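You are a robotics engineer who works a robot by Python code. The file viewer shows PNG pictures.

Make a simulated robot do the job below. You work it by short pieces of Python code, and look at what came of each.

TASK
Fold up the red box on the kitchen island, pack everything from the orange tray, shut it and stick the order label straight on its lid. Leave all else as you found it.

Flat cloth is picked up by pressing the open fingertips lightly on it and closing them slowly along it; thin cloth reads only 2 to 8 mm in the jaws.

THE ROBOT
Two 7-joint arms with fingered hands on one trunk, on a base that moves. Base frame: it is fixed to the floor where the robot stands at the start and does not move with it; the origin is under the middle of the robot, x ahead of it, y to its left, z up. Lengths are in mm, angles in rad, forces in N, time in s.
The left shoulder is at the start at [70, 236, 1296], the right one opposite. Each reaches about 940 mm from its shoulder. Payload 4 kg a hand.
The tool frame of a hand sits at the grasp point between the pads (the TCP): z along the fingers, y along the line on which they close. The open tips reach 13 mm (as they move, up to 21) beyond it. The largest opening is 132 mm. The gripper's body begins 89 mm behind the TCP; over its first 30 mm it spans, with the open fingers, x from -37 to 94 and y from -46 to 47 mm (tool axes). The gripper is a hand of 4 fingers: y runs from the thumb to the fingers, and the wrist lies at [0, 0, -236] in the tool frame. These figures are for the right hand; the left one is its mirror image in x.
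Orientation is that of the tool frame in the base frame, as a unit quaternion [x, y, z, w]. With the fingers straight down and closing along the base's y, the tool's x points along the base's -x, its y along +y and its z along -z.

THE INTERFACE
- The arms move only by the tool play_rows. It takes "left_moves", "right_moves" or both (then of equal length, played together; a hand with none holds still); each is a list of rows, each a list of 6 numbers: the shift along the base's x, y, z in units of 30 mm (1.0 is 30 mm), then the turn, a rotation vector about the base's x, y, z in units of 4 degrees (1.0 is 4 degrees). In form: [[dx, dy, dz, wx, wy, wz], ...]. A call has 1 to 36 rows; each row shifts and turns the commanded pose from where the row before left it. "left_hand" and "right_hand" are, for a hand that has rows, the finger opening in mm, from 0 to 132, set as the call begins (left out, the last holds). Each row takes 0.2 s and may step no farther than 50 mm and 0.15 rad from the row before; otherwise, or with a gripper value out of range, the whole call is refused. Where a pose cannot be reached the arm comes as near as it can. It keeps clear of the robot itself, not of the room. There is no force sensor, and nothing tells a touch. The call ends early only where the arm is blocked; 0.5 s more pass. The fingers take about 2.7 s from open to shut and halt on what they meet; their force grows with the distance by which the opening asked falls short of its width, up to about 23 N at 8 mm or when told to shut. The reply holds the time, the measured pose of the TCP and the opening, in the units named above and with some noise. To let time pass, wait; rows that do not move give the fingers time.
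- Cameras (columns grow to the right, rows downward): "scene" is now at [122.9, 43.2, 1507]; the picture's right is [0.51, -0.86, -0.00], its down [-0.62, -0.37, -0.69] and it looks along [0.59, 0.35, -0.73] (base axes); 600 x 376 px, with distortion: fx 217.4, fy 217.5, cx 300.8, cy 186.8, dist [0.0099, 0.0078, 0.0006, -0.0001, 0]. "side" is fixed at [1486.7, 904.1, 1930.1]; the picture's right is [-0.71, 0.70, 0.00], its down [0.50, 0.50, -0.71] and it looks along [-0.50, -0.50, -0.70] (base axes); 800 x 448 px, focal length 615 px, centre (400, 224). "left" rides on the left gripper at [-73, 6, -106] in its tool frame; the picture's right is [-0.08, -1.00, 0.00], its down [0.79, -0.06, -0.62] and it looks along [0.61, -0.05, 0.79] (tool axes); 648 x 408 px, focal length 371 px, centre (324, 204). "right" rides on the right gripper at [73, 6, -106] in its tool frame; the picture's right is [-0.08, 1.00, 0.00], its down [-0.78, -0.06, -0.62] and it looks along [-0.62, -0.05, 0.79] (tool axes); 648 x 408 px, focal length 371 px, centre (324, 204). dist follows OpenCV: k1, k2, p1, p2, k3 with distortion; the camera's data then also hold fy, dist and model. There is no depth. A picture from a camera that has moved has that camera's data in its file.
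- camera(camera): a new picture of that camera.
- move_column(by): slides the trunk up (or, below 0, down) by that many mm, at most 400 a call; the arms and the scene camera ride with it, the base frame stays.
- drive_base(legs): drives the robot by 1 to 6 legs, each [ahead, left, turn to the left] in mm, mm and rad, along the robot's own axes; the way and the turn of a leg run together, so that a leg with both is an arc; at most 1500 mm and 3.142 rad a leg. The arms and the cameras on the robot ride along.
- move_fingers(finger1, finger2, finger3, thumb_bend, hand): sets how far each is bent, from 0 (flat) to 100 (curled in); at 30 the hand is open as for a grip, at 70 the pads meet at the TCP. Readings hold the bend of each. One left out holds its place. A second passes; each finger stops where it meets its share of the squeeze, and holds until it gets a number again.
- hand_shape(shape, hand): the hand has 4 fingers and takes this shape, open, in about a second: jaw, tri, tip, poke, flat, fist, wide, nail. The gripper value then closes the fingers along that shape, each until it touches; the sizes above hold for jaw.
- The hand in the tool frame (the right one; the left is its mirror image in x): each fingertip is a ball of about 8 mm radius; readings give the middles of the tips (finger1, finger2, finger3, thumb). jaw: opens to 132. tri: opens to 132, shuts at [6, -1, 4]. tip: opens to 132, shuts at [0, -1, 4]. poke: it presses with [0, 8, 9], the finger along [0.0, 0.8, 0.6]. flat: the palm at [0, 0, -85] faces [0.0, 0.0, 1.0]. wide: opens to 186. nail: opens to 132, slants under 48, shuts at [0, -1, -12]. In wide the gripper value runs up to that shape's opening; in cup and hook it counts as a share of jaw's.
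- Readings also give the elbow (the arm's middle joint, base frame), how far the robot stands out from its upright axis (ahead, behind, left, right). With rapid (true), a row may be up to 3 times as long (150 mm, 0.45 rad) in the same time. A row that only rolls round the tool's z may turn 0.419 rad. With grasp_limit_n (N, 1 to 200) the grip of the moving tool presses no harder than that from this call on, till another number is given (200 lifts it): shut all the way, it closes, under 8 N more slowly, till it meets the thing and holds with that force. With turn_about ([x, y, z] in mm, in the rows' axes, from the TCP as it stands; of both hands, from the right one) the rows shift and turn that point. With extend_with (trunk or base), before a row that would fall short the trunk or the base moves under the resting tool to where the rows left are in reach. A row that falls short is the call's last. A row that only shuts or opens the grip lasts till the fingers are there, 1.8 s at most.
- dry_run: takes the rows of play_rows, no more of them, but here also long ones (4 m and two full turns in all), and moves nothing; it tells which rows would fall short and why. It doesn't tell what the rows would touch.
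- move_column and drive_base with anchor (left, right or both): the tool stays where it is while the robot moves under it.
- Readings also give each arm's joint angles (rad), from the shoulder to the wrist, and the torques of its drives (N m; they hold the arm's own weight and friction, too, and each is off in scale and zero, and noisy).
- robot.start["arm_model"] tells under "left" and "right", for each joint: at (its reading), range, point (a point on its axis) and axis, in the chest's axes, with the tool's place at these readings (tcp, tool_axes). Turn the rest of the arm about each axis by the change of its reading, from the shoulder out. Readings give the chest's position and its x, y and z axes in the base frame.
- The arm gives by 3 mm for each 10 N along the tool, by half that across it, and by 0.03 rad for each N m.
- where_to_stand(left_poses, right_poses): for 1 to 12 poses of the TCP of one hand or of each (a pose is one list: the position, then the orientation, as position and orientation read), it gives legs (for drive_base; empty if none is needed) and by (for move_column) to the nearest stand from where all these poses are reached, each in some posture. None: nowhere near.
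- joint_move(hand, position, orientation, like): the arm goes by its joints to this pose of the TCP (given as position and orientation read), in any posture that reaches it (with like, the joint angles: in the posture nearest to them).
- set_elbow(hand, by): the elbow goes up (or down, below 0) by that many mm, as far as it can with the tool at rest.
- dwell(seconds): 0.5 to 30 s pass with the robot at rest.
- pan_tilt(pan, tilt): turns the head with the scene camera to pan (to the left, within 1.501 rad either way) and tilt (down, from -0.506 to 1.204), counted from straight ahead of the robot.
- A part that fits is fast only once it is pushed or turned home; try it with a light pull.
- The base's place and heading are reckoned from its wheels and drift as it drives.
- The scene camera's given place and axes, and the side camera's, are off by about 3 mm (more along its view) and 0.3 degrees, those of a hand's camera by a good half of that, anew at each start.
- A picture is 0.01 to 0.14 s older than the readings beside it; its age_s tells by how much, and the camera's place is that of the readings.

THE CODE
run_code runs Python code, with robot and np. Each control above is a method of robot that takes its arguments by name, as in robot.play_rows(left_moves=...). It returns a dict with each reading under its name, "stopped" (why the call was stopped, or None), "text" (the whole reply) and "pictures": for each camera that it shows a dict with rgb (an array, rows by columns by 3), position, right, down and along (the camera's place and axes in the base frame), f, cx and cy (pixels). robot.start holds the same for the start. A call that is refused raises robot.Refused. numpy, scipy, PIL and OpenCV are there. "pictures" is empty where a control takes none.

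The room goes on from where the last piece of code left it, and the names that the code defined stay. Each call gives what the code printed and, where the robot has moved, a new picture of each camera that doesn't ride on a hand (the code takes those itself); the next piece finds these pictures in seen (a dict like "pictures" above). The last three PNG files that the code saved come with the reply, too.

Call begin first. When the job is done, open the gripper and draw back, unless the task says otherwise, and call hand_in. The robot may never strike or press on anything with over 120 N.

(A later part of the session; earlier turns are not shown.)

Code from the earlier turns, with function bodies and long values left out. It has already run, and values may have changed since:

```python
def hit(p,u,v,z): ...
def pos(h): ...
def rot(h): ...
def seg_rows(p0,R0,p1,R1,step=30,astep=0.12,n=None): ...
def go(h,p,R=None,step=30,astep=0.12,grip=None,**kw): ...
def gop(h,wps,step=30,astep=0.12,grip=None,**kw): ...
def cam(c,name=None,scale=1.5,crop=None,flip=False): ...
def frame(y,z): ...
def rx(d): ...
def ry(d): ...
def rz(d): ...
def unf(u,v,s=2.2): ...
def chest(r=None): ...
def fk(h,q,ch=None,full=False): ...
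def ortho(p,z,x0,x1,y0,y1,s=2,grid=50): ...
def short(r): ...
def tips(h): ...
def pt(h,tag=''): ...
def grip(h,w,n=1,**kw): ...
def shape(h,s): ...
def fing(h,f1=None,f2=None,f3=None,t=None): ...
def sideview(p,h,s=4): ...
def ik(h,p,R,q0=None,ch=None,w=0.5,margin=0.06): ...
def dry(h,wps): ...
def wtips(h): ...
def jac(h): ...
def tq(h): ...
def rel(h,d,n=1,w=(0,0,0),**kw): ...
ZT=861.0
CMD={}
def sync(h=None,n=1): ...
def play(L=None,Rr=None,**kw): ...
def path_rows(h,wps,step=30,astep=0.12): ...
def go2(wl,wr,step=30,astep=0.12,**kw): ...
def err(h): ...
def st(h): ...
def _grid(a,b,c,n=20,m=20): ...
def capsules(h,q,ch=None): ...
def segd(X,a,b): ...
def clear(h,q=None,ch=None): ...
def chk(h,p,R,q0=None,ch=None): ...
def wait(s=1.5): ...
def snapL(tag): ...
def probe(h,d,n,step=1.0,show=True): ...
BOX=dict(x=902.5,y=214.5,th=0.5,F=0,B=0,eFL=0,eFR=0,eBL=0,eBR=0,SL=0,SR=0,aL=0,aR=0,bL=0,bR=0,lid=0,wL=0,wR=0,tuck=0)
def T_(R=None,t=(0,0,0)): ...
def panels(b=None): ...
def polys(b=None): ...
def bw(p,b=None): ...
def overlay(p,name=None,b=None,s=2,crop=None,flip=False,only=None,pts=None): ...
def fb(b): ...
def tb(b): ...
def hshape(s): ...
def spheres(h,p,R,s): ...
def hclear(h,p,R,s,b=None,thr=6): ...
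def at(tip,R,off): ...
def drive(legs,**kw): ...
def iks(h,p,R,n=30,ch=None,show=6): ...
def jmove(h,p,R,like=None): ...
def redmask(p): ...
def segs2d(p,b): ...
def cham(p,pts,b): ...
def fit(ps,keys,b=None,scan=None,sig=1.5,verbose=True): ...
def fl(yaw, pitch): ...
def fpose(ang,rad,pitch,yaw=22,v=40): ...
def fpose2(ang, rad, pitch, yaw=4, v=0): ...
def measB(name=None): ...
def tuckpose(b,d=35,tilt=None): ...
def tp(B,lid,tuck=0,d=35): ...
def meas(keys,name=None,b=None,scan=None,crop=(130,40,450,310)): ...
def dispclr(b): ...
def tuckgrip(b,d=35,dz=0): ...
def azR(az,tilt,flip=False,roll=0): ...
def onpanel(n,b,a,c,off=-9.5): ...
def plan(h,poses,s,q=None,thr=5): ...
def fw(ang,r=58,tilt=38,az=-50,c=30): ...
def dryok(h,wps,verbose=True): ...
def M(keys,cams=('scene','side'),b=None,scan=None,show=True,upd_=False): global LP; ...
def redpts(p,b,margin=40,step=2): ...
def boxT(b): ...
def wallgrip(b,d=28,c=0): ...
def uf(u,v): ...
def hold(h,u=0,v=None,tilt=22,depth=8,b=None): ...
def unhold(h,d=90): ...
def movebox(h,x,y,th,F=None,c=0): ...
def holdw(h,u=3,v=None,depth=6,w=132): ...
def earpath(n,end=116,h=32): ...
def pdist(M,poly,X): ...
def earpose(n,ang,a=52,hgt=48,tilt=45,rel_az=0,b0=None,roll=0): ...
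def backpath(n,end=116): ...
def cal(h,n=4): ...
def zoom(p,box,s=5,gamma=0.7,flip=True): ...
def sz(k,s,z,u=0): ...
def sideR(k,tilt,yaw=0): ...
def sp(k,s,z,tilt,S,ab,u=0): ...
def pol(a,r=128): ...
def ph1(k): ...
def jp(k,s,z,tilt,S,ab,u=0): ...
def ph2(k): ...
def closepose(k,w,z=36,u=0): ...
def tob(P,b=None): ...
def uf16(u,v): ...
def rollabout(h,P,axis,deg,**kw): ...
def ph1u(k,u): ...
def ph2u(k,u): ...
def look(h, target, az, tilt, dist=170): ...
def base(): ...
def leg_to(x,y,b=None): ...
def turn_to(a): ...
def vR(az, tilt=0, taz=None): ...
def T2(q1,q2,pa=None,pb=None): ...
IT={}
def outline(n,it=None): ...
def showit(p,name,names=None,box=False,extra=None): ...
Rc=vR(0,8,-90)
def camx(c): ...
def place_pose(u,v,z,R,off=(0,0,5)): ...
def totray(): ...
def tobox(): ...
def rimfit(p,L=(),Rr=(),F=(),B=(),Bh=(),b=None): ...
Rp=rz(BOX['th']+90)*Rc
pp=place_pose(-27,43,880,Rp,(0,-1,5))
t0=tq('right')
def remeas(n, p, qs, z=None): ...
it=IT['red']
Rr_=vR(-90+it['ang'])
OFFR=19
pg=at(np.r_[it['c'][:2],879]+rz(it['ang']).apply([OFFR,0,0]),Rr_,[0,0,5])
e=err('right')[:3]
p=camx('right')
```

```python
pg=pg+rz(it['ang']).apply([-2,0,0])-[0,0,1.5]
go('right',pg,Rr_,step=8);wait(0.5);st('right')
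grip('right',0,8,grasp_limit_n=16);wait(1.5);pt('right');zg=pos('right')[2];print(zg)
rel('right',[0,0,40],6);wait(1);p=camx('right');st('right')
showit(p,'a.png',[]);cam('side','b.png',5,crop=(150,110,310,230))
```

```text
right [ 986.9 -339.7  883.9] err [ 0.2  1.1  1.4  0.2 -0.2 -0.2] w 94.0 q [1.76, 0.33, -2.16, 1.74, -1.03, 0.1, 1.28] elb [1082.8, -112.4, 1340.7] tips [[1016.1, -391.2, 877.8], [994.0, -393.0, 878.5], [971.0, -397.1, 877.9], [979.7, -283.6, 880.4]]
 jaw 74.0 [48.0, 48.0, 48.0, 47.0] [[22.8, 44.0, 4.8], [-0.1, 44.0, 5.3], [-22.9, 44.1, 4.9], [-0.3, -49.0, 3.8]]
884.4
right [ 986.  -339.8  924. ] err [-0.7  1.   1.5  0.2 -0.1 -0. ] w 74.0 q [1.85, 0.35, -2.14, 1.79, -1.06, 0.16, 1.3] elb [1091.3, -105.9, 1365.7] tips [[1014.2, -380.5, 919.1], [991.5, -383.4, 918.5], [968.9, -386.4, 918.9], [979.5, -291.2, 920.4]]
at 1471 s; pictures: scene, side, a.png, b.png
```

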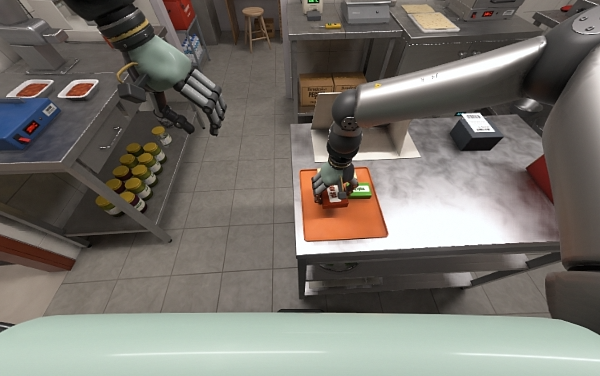

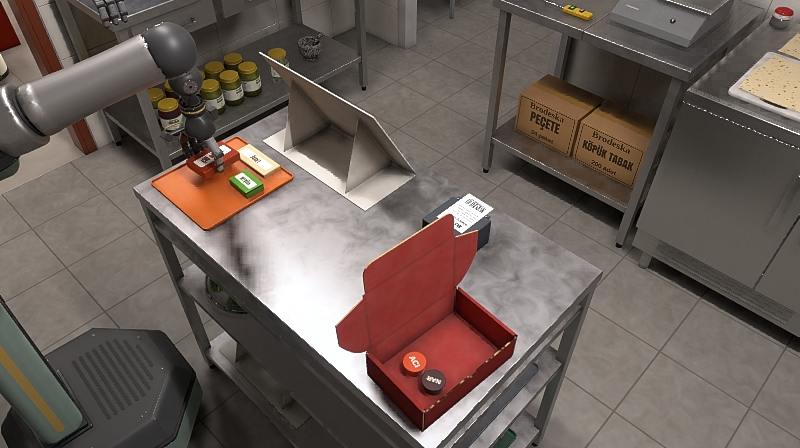

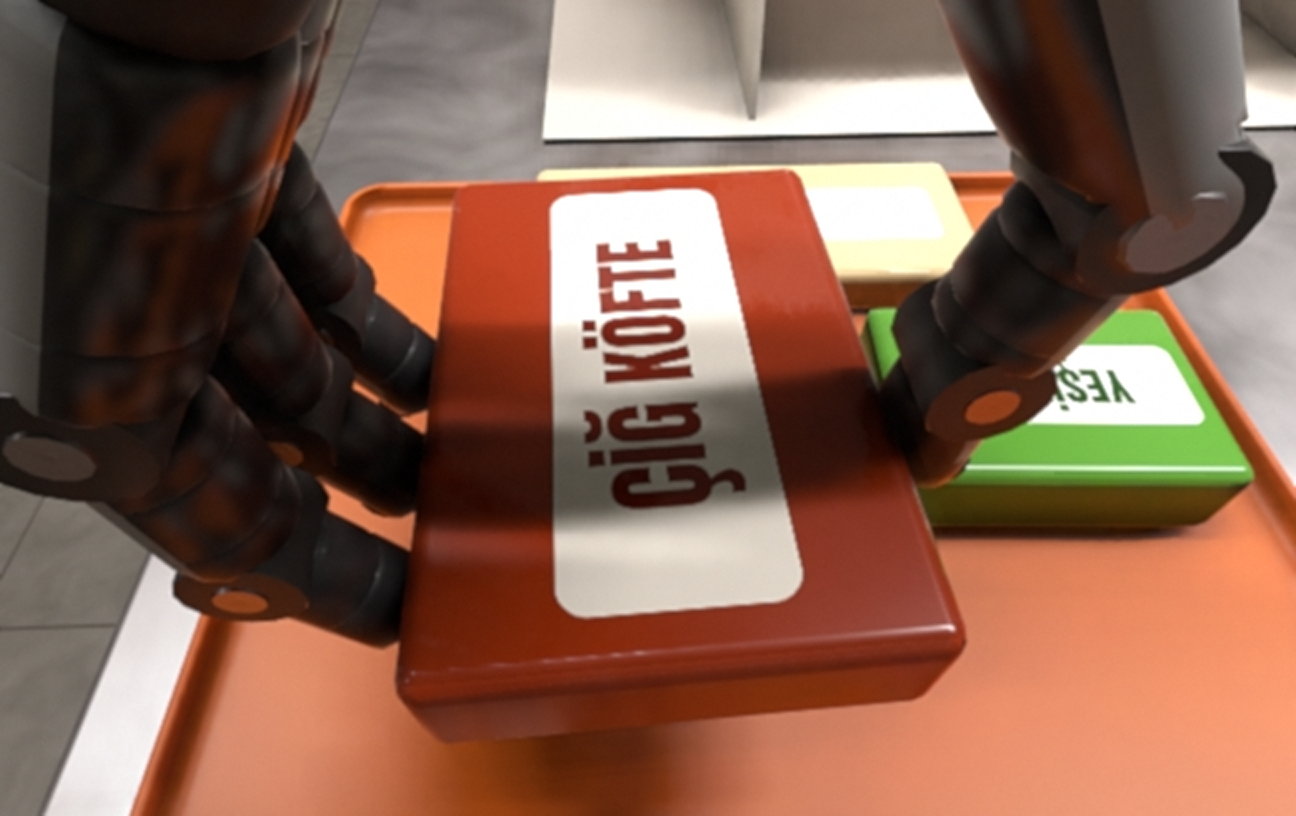

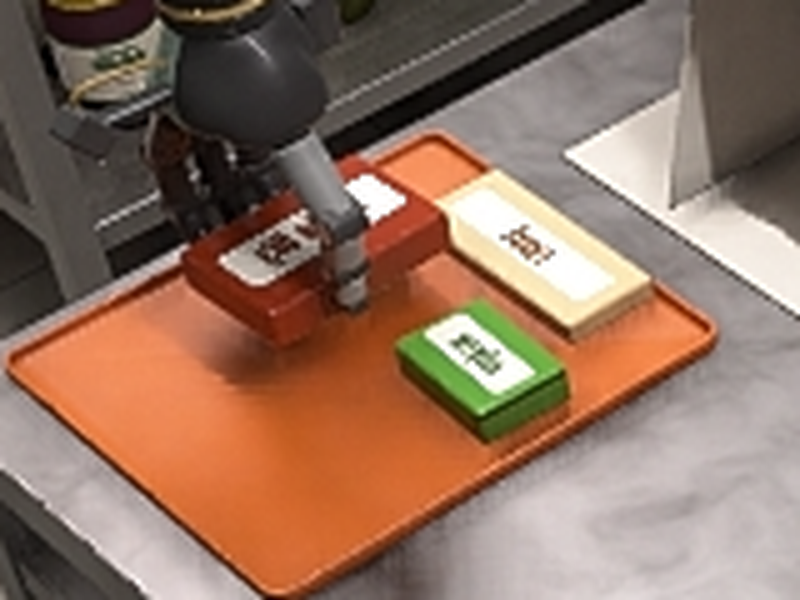

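```python
def inhand(p,qs,ztop):
    X=np.array([hit(p,*uf(*q),ztop) for q in qs]);T=rot('right').inv().apply(X-pos('right'))
    dy=(T[0]-T[1]+T[3]-T[2])/2;dx=(T[3]-T[0]+T[2]-T[1])/2;print('in tool',T.mean(0),'size',np.linalg.norm(dx),np.linalg.norm(dy),'ang',np.degrees(np.arctan2(dx[1],dx[0])),np.degrees(np.arctan2(-dy[0],dy[1])));return T.mean(0)
HO=inhand(p,[(455,183),(797,168),(966,640),(397,692)],891+39.6)
go('right',[1010,base()[1]+150,1080],vR(-90),step=18,astep=0.08)
tobox()
go('right',[960,470,1200],vR(-90.6),step=20);go('right',[960,470,1060],vR(-90.6),step=20);wait(0.7);st('right')
p=camx('right');showit(p,'b.png',[],box=True)
```

```text
in tool [-15.    1.3  -6.6] size 109.02908851509183 75.82431505126061 ang -0.6780613880494067 -0.39706308629478365
drive None [1497.8, 327.5, -3.119] [532.0, 288.0, 547.0, 482.0]
right [ 959.4  469.4 1059.9] err [-0.6 -0.6 -0.1  0.   0.   0. ] w 74.0 q [2.18, 0.46, -2.2, 1.81, -1.12, 0.45, 1.32] elb [1141.1, 683.8, 1464.4] tips [[981.8, 425.2, 1055.1], [958.9, 425.4, 1054.6], [936.1, 425.5, 1055.0], [959.6, 518.4, 1056.1]]
at 1485 s; pictures: scene, side, b.png
```

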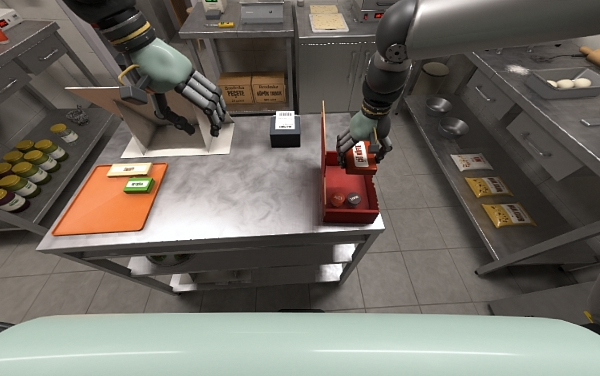

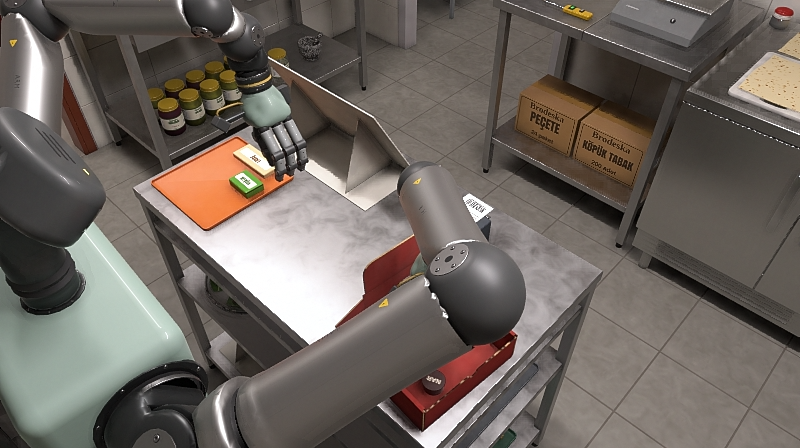

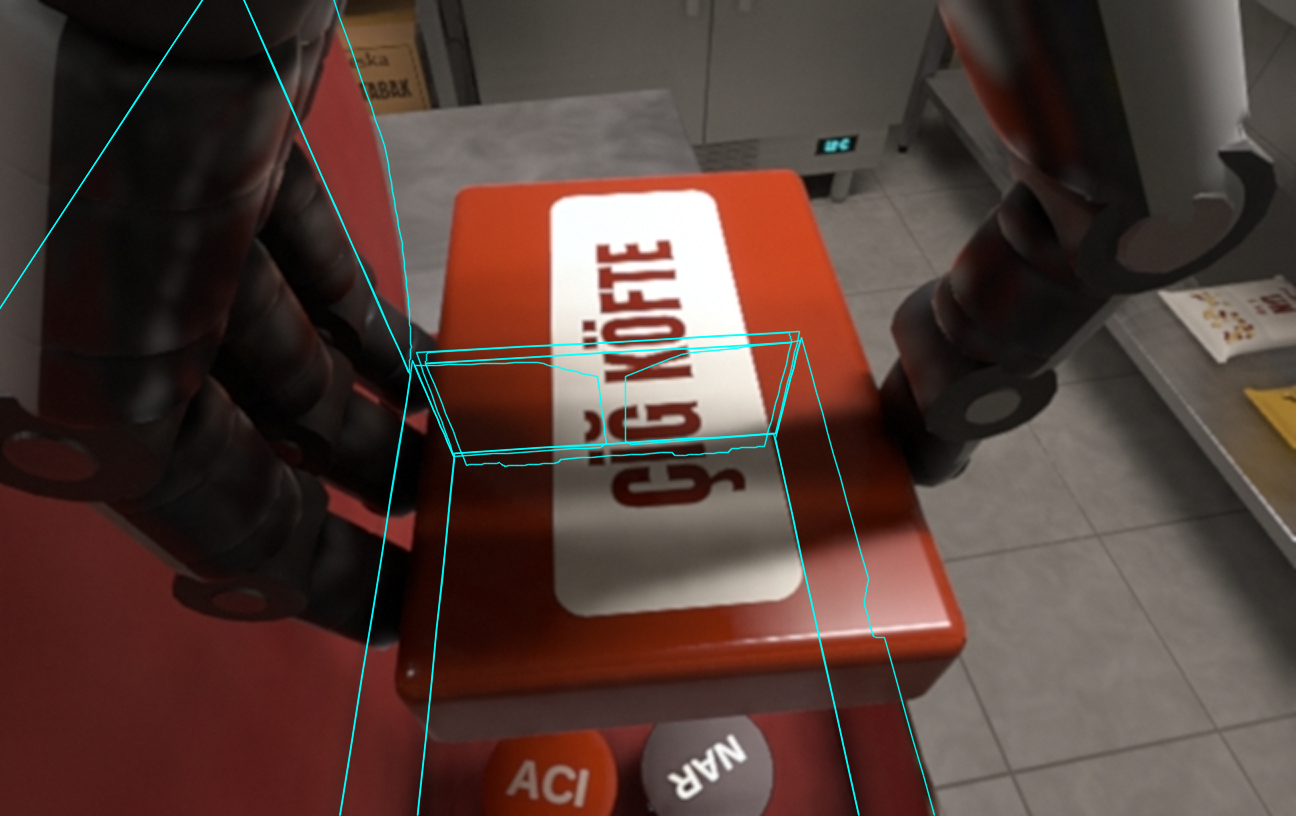

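```python
A=hit(p,*uf(550,785),889);N=hit(p,*uf(707,770),889);print(tob(A),tob(N),tob(hit(p,*uf(934,800),ZT+74.5)),tob(hit(p,*uf(908,702),ZT+74.5)))
d=(tob(A)+tob(N))[:2]/2-np.array([-0.7,43.35]);print(d)
c=bw([d[0],d[1],0]);BOX.update(x=round(c[0],1),y=round(c[1],1));print(BOX['x'],BOX['y'])
Rp=vR(BOX['th']);pp=at(np.r_[bw([0.5,-44,0])[:2],884.4],Rp,[HO[0],0,0])
print(hclear('right',pp,Rp,(45,45,45,45),BOX,9))
go('right',pp+[0,0,95],Rp,step=15);wait(0.5);e=err('right')[:3];print(e);pp[:2]-=e[:2]*0.7
go('right',pp+[0,0,60],Rp,step=10);wait(0.5);p=camx('right');showit(p,'a.png',[],box=True);s=camx('scene');overlay(s,'b.png',BOX,s=5,crop=(290,110,430,250));print(tob(pos('right')))
```

```text
[29.4 34.6 28. ] [-24.2  33.9  28. ] [-82.2  55.9  74.5] [-82.7  29.4  74.5]
[ 3.3 -9.1]
930.9 459.3
floor:f1tip:6 floor:f2tip:6 floor:f3tip:6 floor:thtip:8 F:th0:7
[0.  1.3 0.3]
[  1.3 -30.2  83.4]
at 1489 s; pictures: scene, side, a.png, b.png
```

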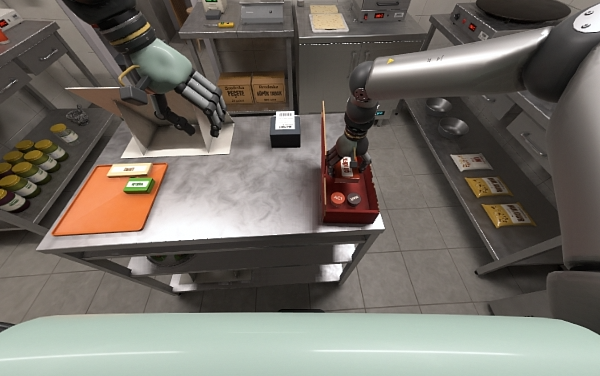

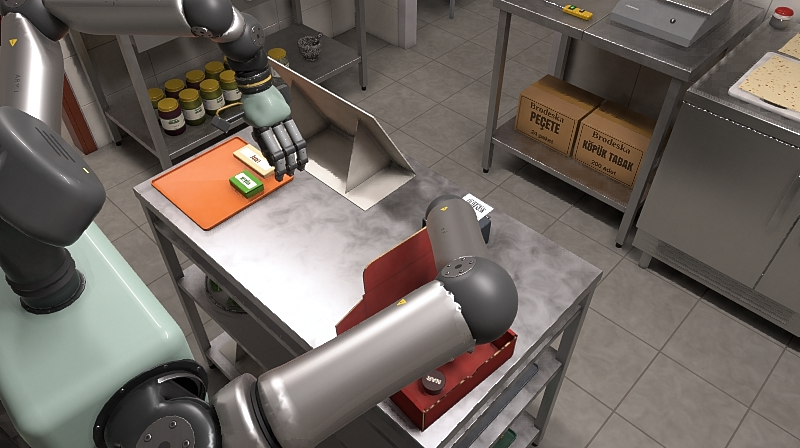

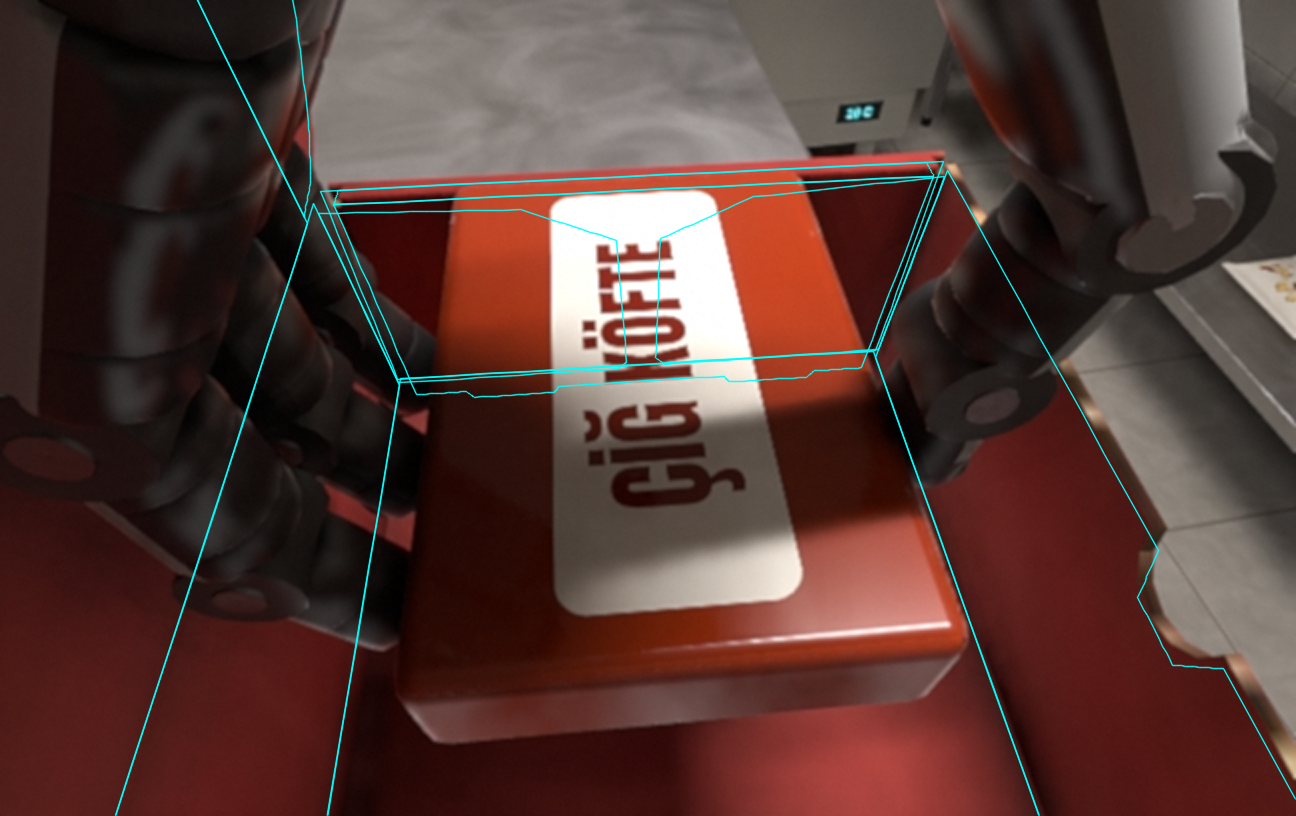

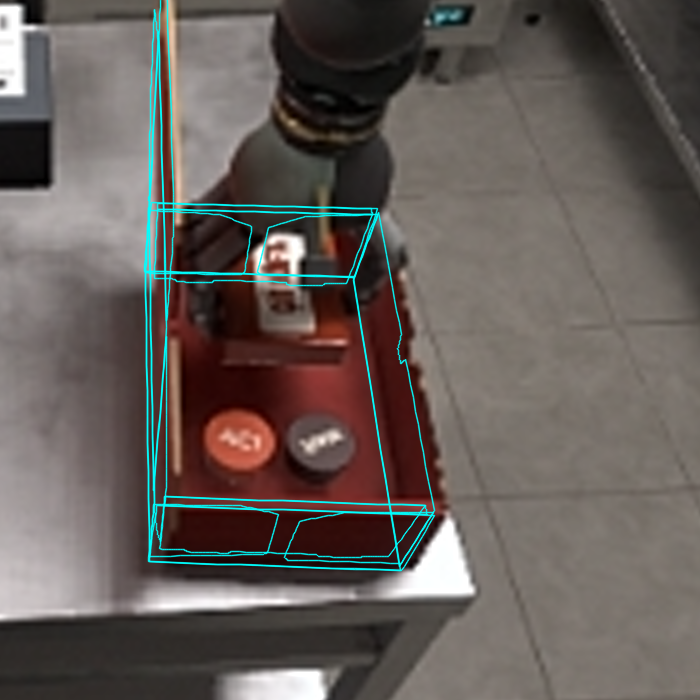

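```python
t0=tq('right');go('right',pp+[0,0,10],Rp,step=10);print(tq('right')-t0,err('right'));go('right',pp,Rp,step=5);wait(0.5);st('right');print(tq('right')-t0)
grip('right',86,6);wait(1);pt('right')
rel('right',[0,0,70],7);go('right',CMD['right'][0]+[50,8,70],None,step=20);wait(0.5)
p=camx('right');showit(p,'a.png',[],box=True)
```

```text
[ 0.1 -0.2 -0.5  0.8  0.1 -0.1 -0.1] [-0.6 -0.1 -0.5  0.   0.   0.1]
right [900.5 457.7 886.1] err [-1.4 -0.5  1.7 -0.   0.   0. ] w 74.0 q [1.75, 0.32, -2.22, 1.42, -1.01, 0.24, 1.15] elb [1081.1, 638.9, 1335.3] tips [[922.9, 413.5, 881.3], [900.0, 413.7, 880.8], [877.2, 413.8, 881.2], [900.7, 506.7, 882.3]]
[ 0.2  0.4 -0.   1.2 -0.  -0.1  0. ]
 jaw 85.7 [44.0, 44.0, 44.0, 44.0] [[23.6, 51.4, 4.3], [0.1, 50.8, 4.9], [-22.1, 51.8, 6.9], [0.7, -53.1, 4.3]]
at 1499 s; pictures: scene, side, a.png
```

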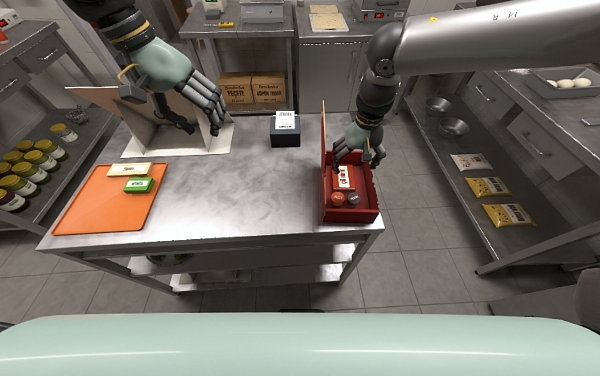

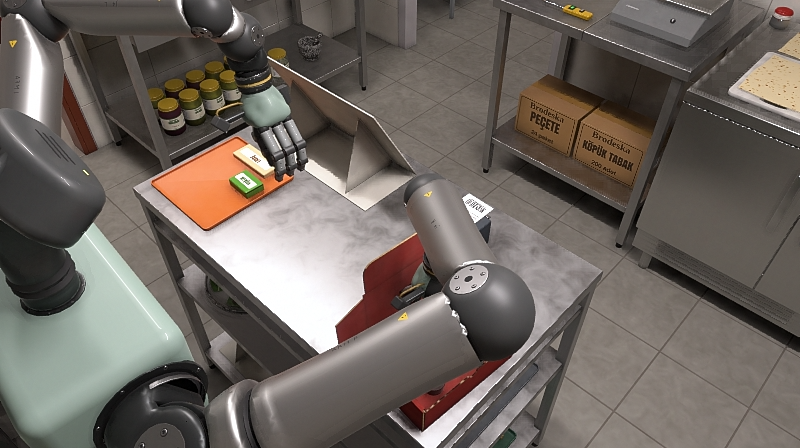

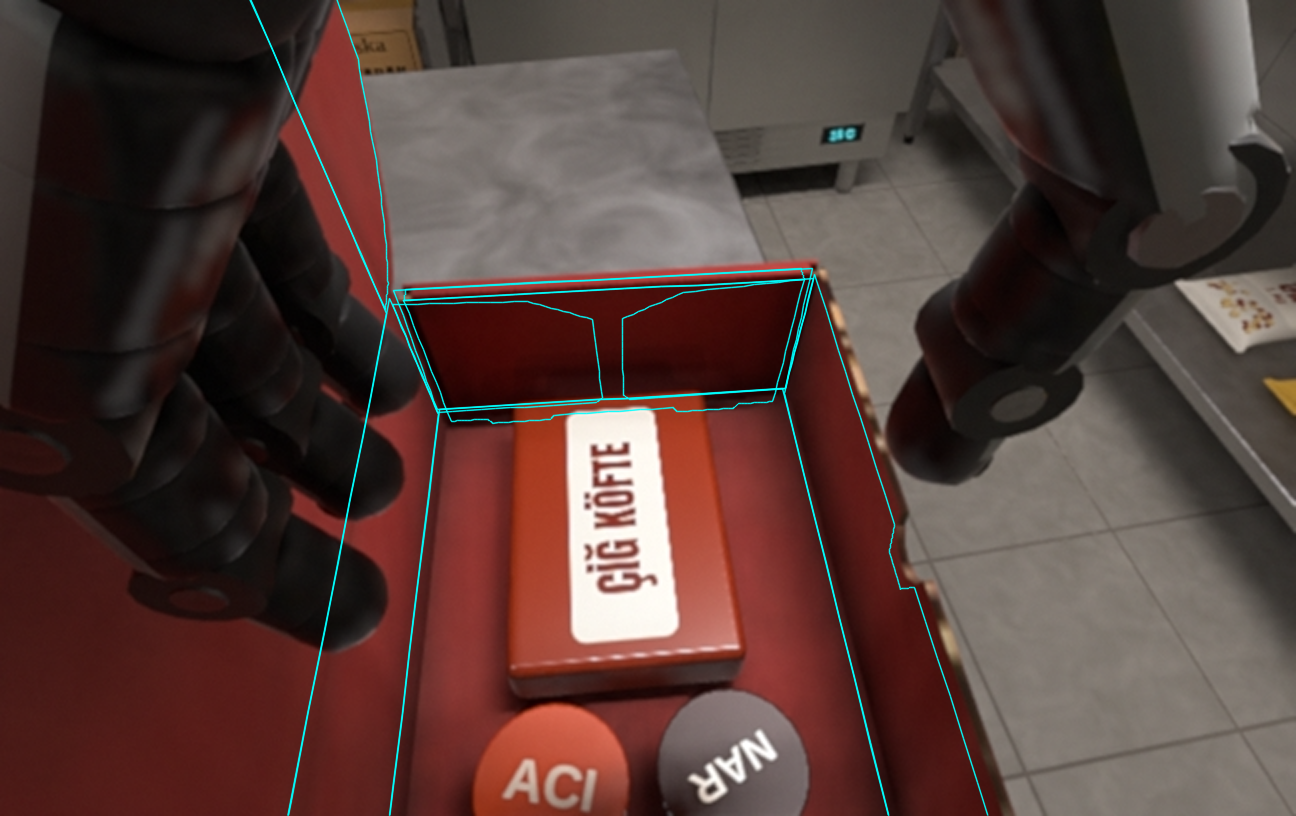

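```python
print('red',[tob(hit(p,*uf(*q),890)).tolist() for q in [(514,405),(703,393),(747,652),(508,670)]],'cups',tob(hit(p,*uf(550,785),889)),tob(hit(p,*uf(733,770),889)))
Rc=vR(-90)
totray()
go('right',[960,-235,1060],vR(-88.5),step=25,grip=120);go('right',[950,-230,985],None,step=20);wait(1);st('right')
p=camx('right');showit(p,'a.png',['green','lavas'])
go('right',[875,-255,985],vR(4),step=20);wait(1);st('right')
p2=camx('right');showit(p2,'b.png',['green','lavas'])
```

```text
red [[41.3, -102.0, 29.0], [-37.6, -102.4, 29.0], [-38.5, 8.0, 29.0], [39.5, 7.8, 29.0]] cups [25.9 42.6 28. ] [-28.8  42.7  28. ]
drive None [1504.5, -431.8, -3.113] [594.0, 288.0, 548.0, 445.0]
right [ 951.  -229.6  986.1] err [ 1.   0.4  1.1  0.1  0.2 -0. ] w 120.4 q [2.01, 0.58, -2.22, 1.75, -1.12, 0.28, 1.12] elb [1141.8, -38.0, 1405.0] tips [[975.3, -296.2, 980.9], [952.8, -297.6, 981.1], [930.0, -298.3, 981.9], [949.5, -159.4, 982.3]]
right [ 874.9 -254.7  984.8] err [-0.1  0.3 -0.2 -0.2  0.1 -0.1] w 120.4 q [1.92, 0.39, -2.21, 1.38, -1.13, 0.41, -0.64] elb [1109.8, -98.4, 1389.3] tips [[940.4, -227.6, 979.6], [942.7, -250.0, 979.8], [944.4, -272.8, 980.6], [804.8, -259.2, 981.0]]
at 1515 s; pictures: scene, side, a.png, b.png
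```

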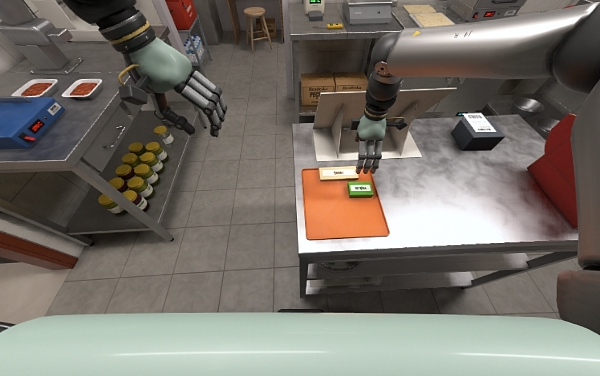

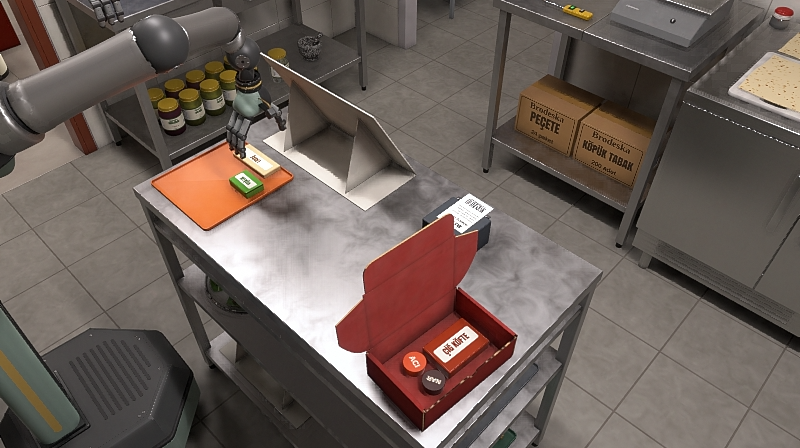

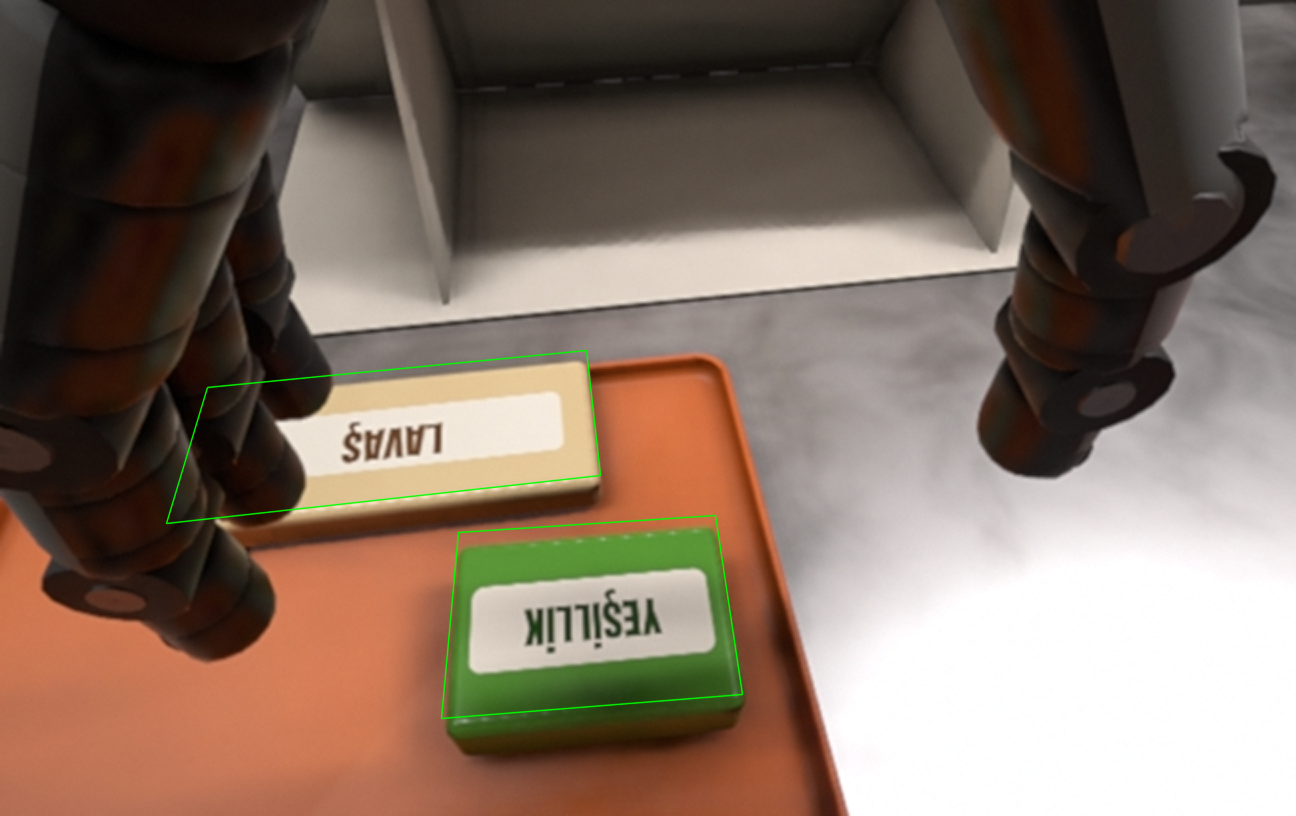

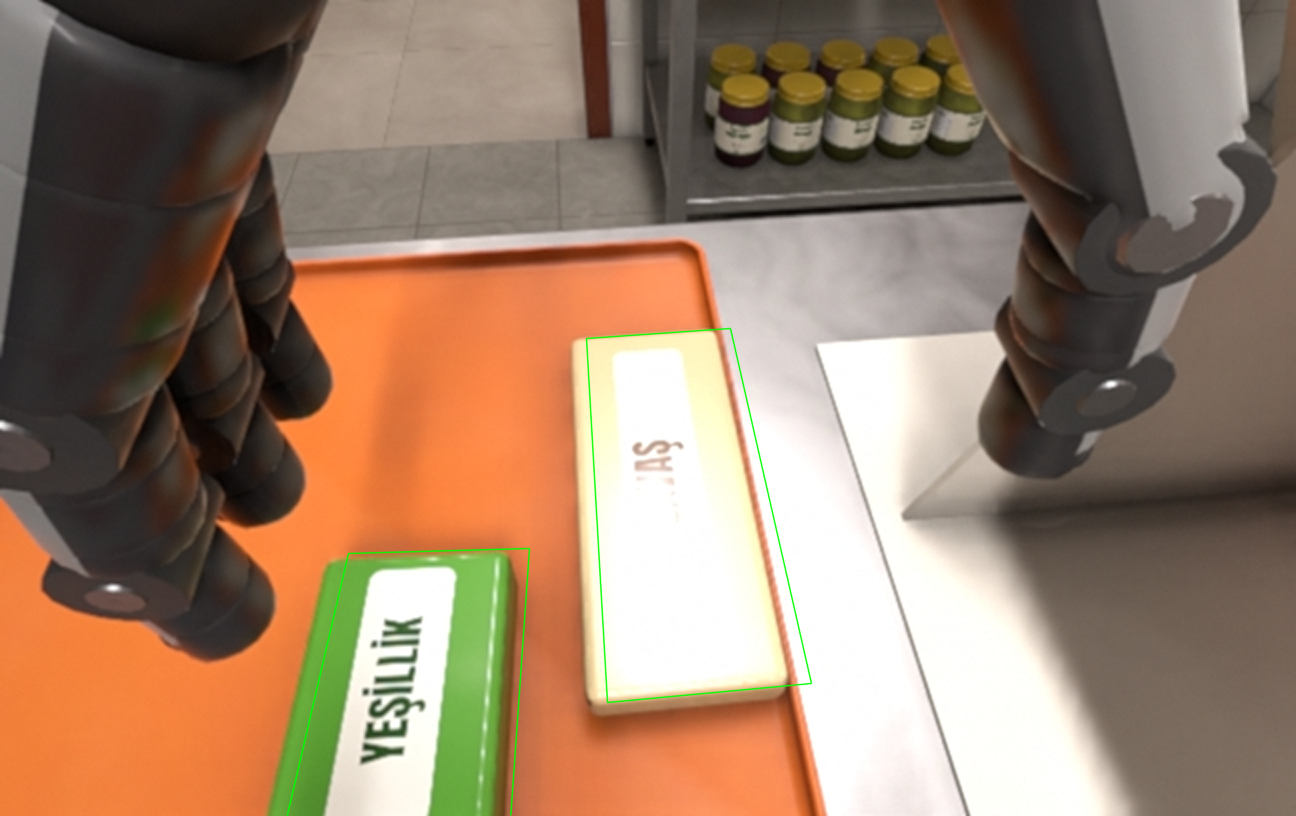

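```python
remeas('green',p,[(457,548),(714,527),(744,702),(446,727)])
IT['lavas']['c']=IT['lavas']['c']+[4.5,0,0]
print(outline('green')[:4]);print('rim',hit(p,*uf(782,640),872),hit(p,*uf(796,640),872), 'corner',T2((722,360),(700,243),p,p2))
print('rim lav',hit(p2,*uf(795,725),872),hit(p2,*uf(804,725),872),hit(p2,*uf(789,685),880.5))
it=IT['green'];Rg=vR(-90+it['ang'])
pg=at(np.r_[it['c'][:2],880.5]+rz(it['ang']).apply([3,0,0]),Rg,[0,-2.5,5])
go('right',pg+[0,0,90],Rg,step=20,grip=90);go('right',pg+[0,0,40],Rg,step=15);wait(0.5);e=err('right')[:3];pg[:2]-=0.7*e[:2];go('right',pg+[0,0,20],Rg,step=10);wait(0.5);st('right')
p=camx('right');showit(p,'a.png',['green','lavas'])
```

```text
green shift [3.1 0.1 0. ] 51.8 77.7 2.3
[[ 964.8 -207.1  889.1]
 [ 968.1 -285.8  889.1]
 [ 913.8 -288.1  889.1]
 [ 910.6 -209.3  889.1]]
rim [ 941.6 -191.3  872. ] [ 941.8 -187.1  872. ] corner (array([ 899.6, -234.3, 1010.8]), np.float64(85.50525866229829))
rim lav [ 833.2 -240.7  872. ] [ 830.7 -240.7  872. ] [ 835.1 -249.1  880.5]
right [ 942.8 -250.9  905.4] err [ 0.6  0.  -0.1 -0.   0.2 -0.2] w 89.9 q [1.71, 0.56, -2.03, 1.61, -1.18, 0.1, 1.03] elb [1113.4, -43.4, 1327.4] tips [[968.2, -302.7, 900.0], [944.4, -303.5, 900.8], [920.9, -304.9, 900.7], [941.7, -195.9, 902.1]]
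at 1521 s; pictures: scene, side, a.png
```

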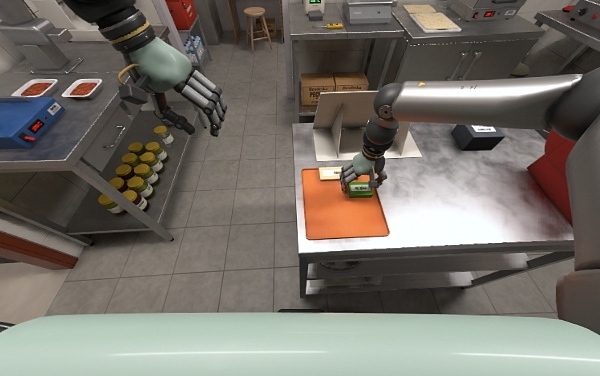

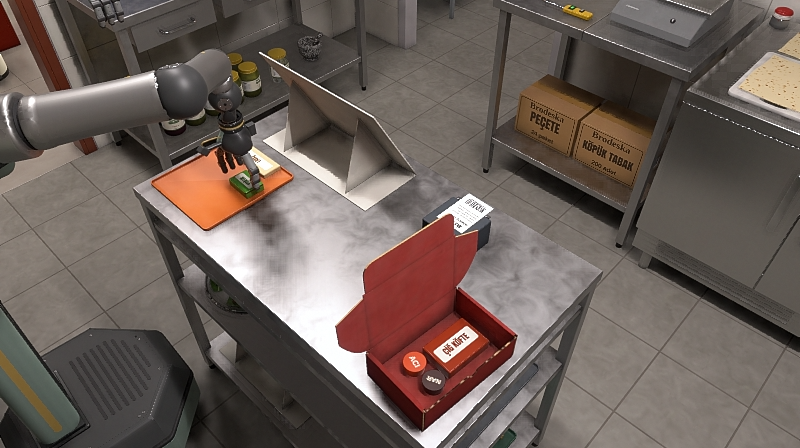

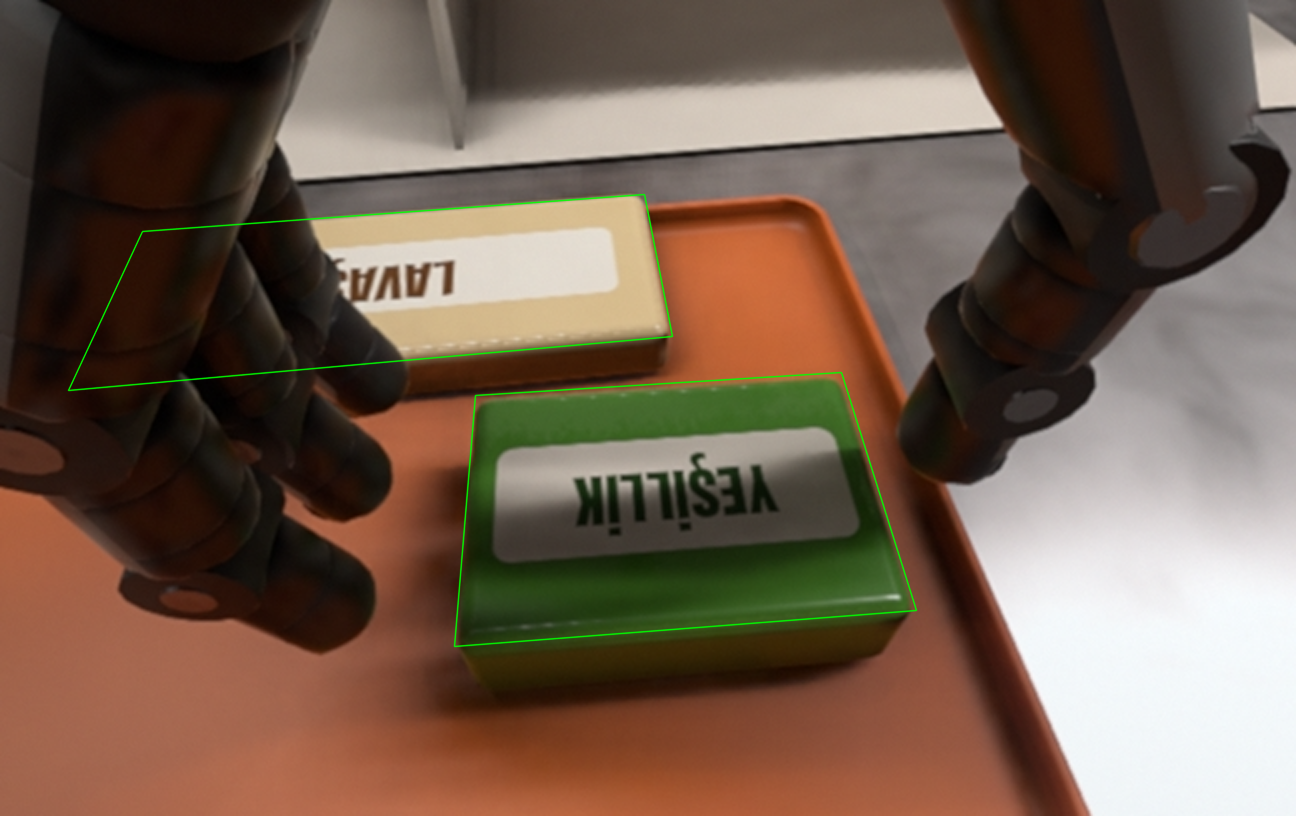

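```python
pg=pg+[-3,-1,0]
go('right',pg+[0,0,17],Rg,step=5);t0=tq('right');go('right',pg,Rg,step=5);wait(0.5);st('right');print(tq('right')-t0)
grip('right',0,8,grasp_limit_n=12);wait(1.5);pt('right');zg=pos('right')[2];print(zg)
rel('right',[0,0,40],6);wait(1);p=camx('right');st('right');dz=pos('right')[2]-zg
showit(p,'a.png',[])
```

```text
right [ 939.9 -250.2  887.7] err [ 0.7  1.7  2.2 -0.   0.2 -0.2] w 89.9 q [1.68, 0.55, -2.06, 1.58, -1.14, 0.09, 1.02] elb [1109.4, -51.2, 1312.1] tips [[965.3, -302.0, 882.3], [941.5, -302.8, 883.1], [918.0, -304.2, 883.0], [938.8, -195.2, 884.4]]
[ 0.1 -0.5  0.  -0.3 -0.1  0.1  0. ]
 jaw 73.7 [48.0, 48.0, 48.0, 47.0] [[22.7, 43.8, 5.3], [0.3, 44.1, 4.4], [-23.3, 43.9, 4.9], [0.1, -48.9, 4.3]]
887.8
right [ 939.1 -251.4  927.2] err [-0.1  0.5  1.7 -0.   0.2 -0.2] w 73.7 q [1.75, 0.56, -2.02, 1.62, -1.21, 0.13, 1.03] elb [1117.9, -44.8, 1334.9] tips [[963.4, -294.3, 921.8], [941.1, -295.5, 922.8], [917.5, -296.2, 922.4], [937.3, -202.5, 922.9]]
at 1530 s; pictures: scene, side, a.png
```

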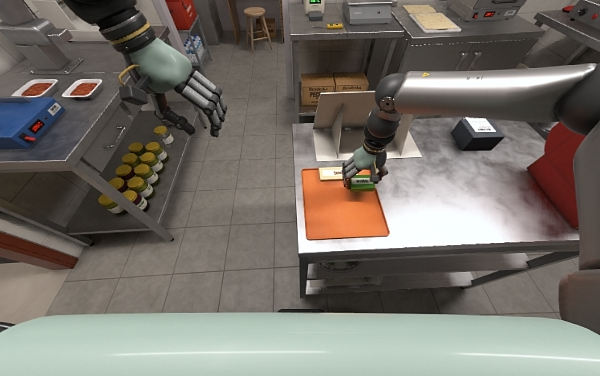

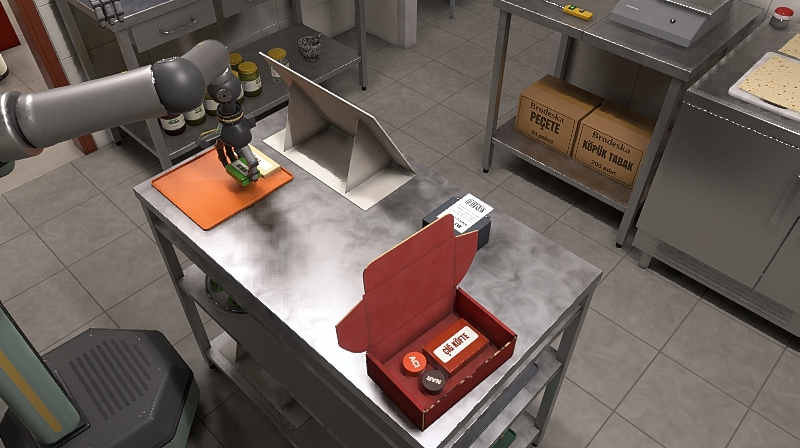

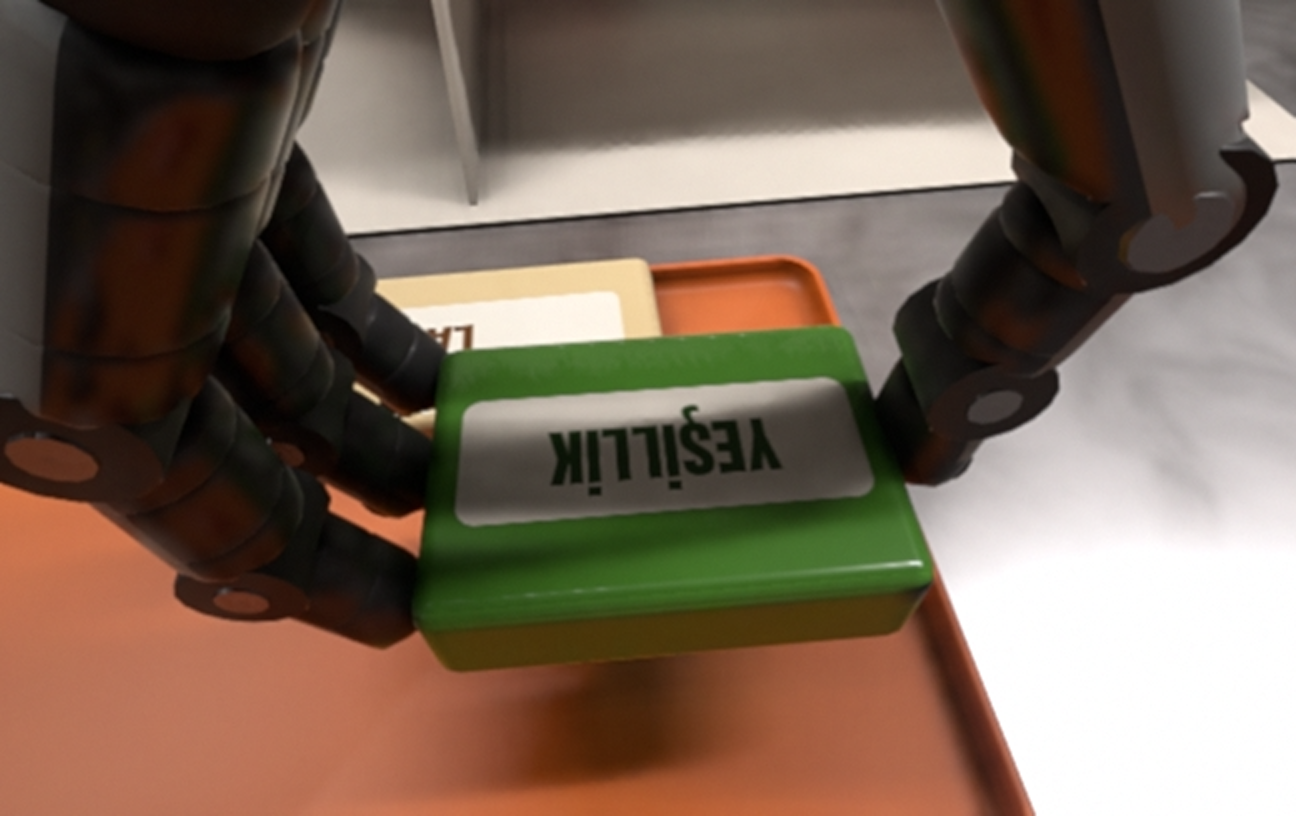

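```python
HO=inhand(p,[(443,352),(849,324),(935,585),(412,628)],889+dz);zg_green=zg
go('right',[1010,base()[1]+170,1080],vR(-90),step=18,astep=0.08)
b_=base();go('right',[1020,b_[1]+190,1225],None,step=22);drive([leg_to(1470,320)])
go('right',[965,468,1205],vR(-90.6),step=20);go('right',[965,468,1040],vR(-90.6),step=20);wait(0.7);st('right')
p=camx('right');showit(p,'b.png',[],box=True)
```

```text
in tool [ 1.6  0.  -1.2] size 54.15766241639963 77.52126086962403 ang -0.12838950603289853 -0.7600557714108982
drive None [1468.5, 313.6, -3.111] [533.0, 288.0, 547.0, 480.0]
right [ 964.6  467.6 1040.8] err [-0.4 -0.4  0.8 -0.1 -0.1  0. ] w 73.7 q [2.17, 0.54, -2.19, 1.96, -1.11, 0.36, 1.39] elb [1115.5, 696.1, 1456.1] tips [[986.9, 423.6, 1035.6], [964.5, 423.5, 1036.5], [940.9, 423.9, 1035.9], [965.2, 516.5, 1036.4]]
at 1543 s; pictures: scene, side, b.png
```

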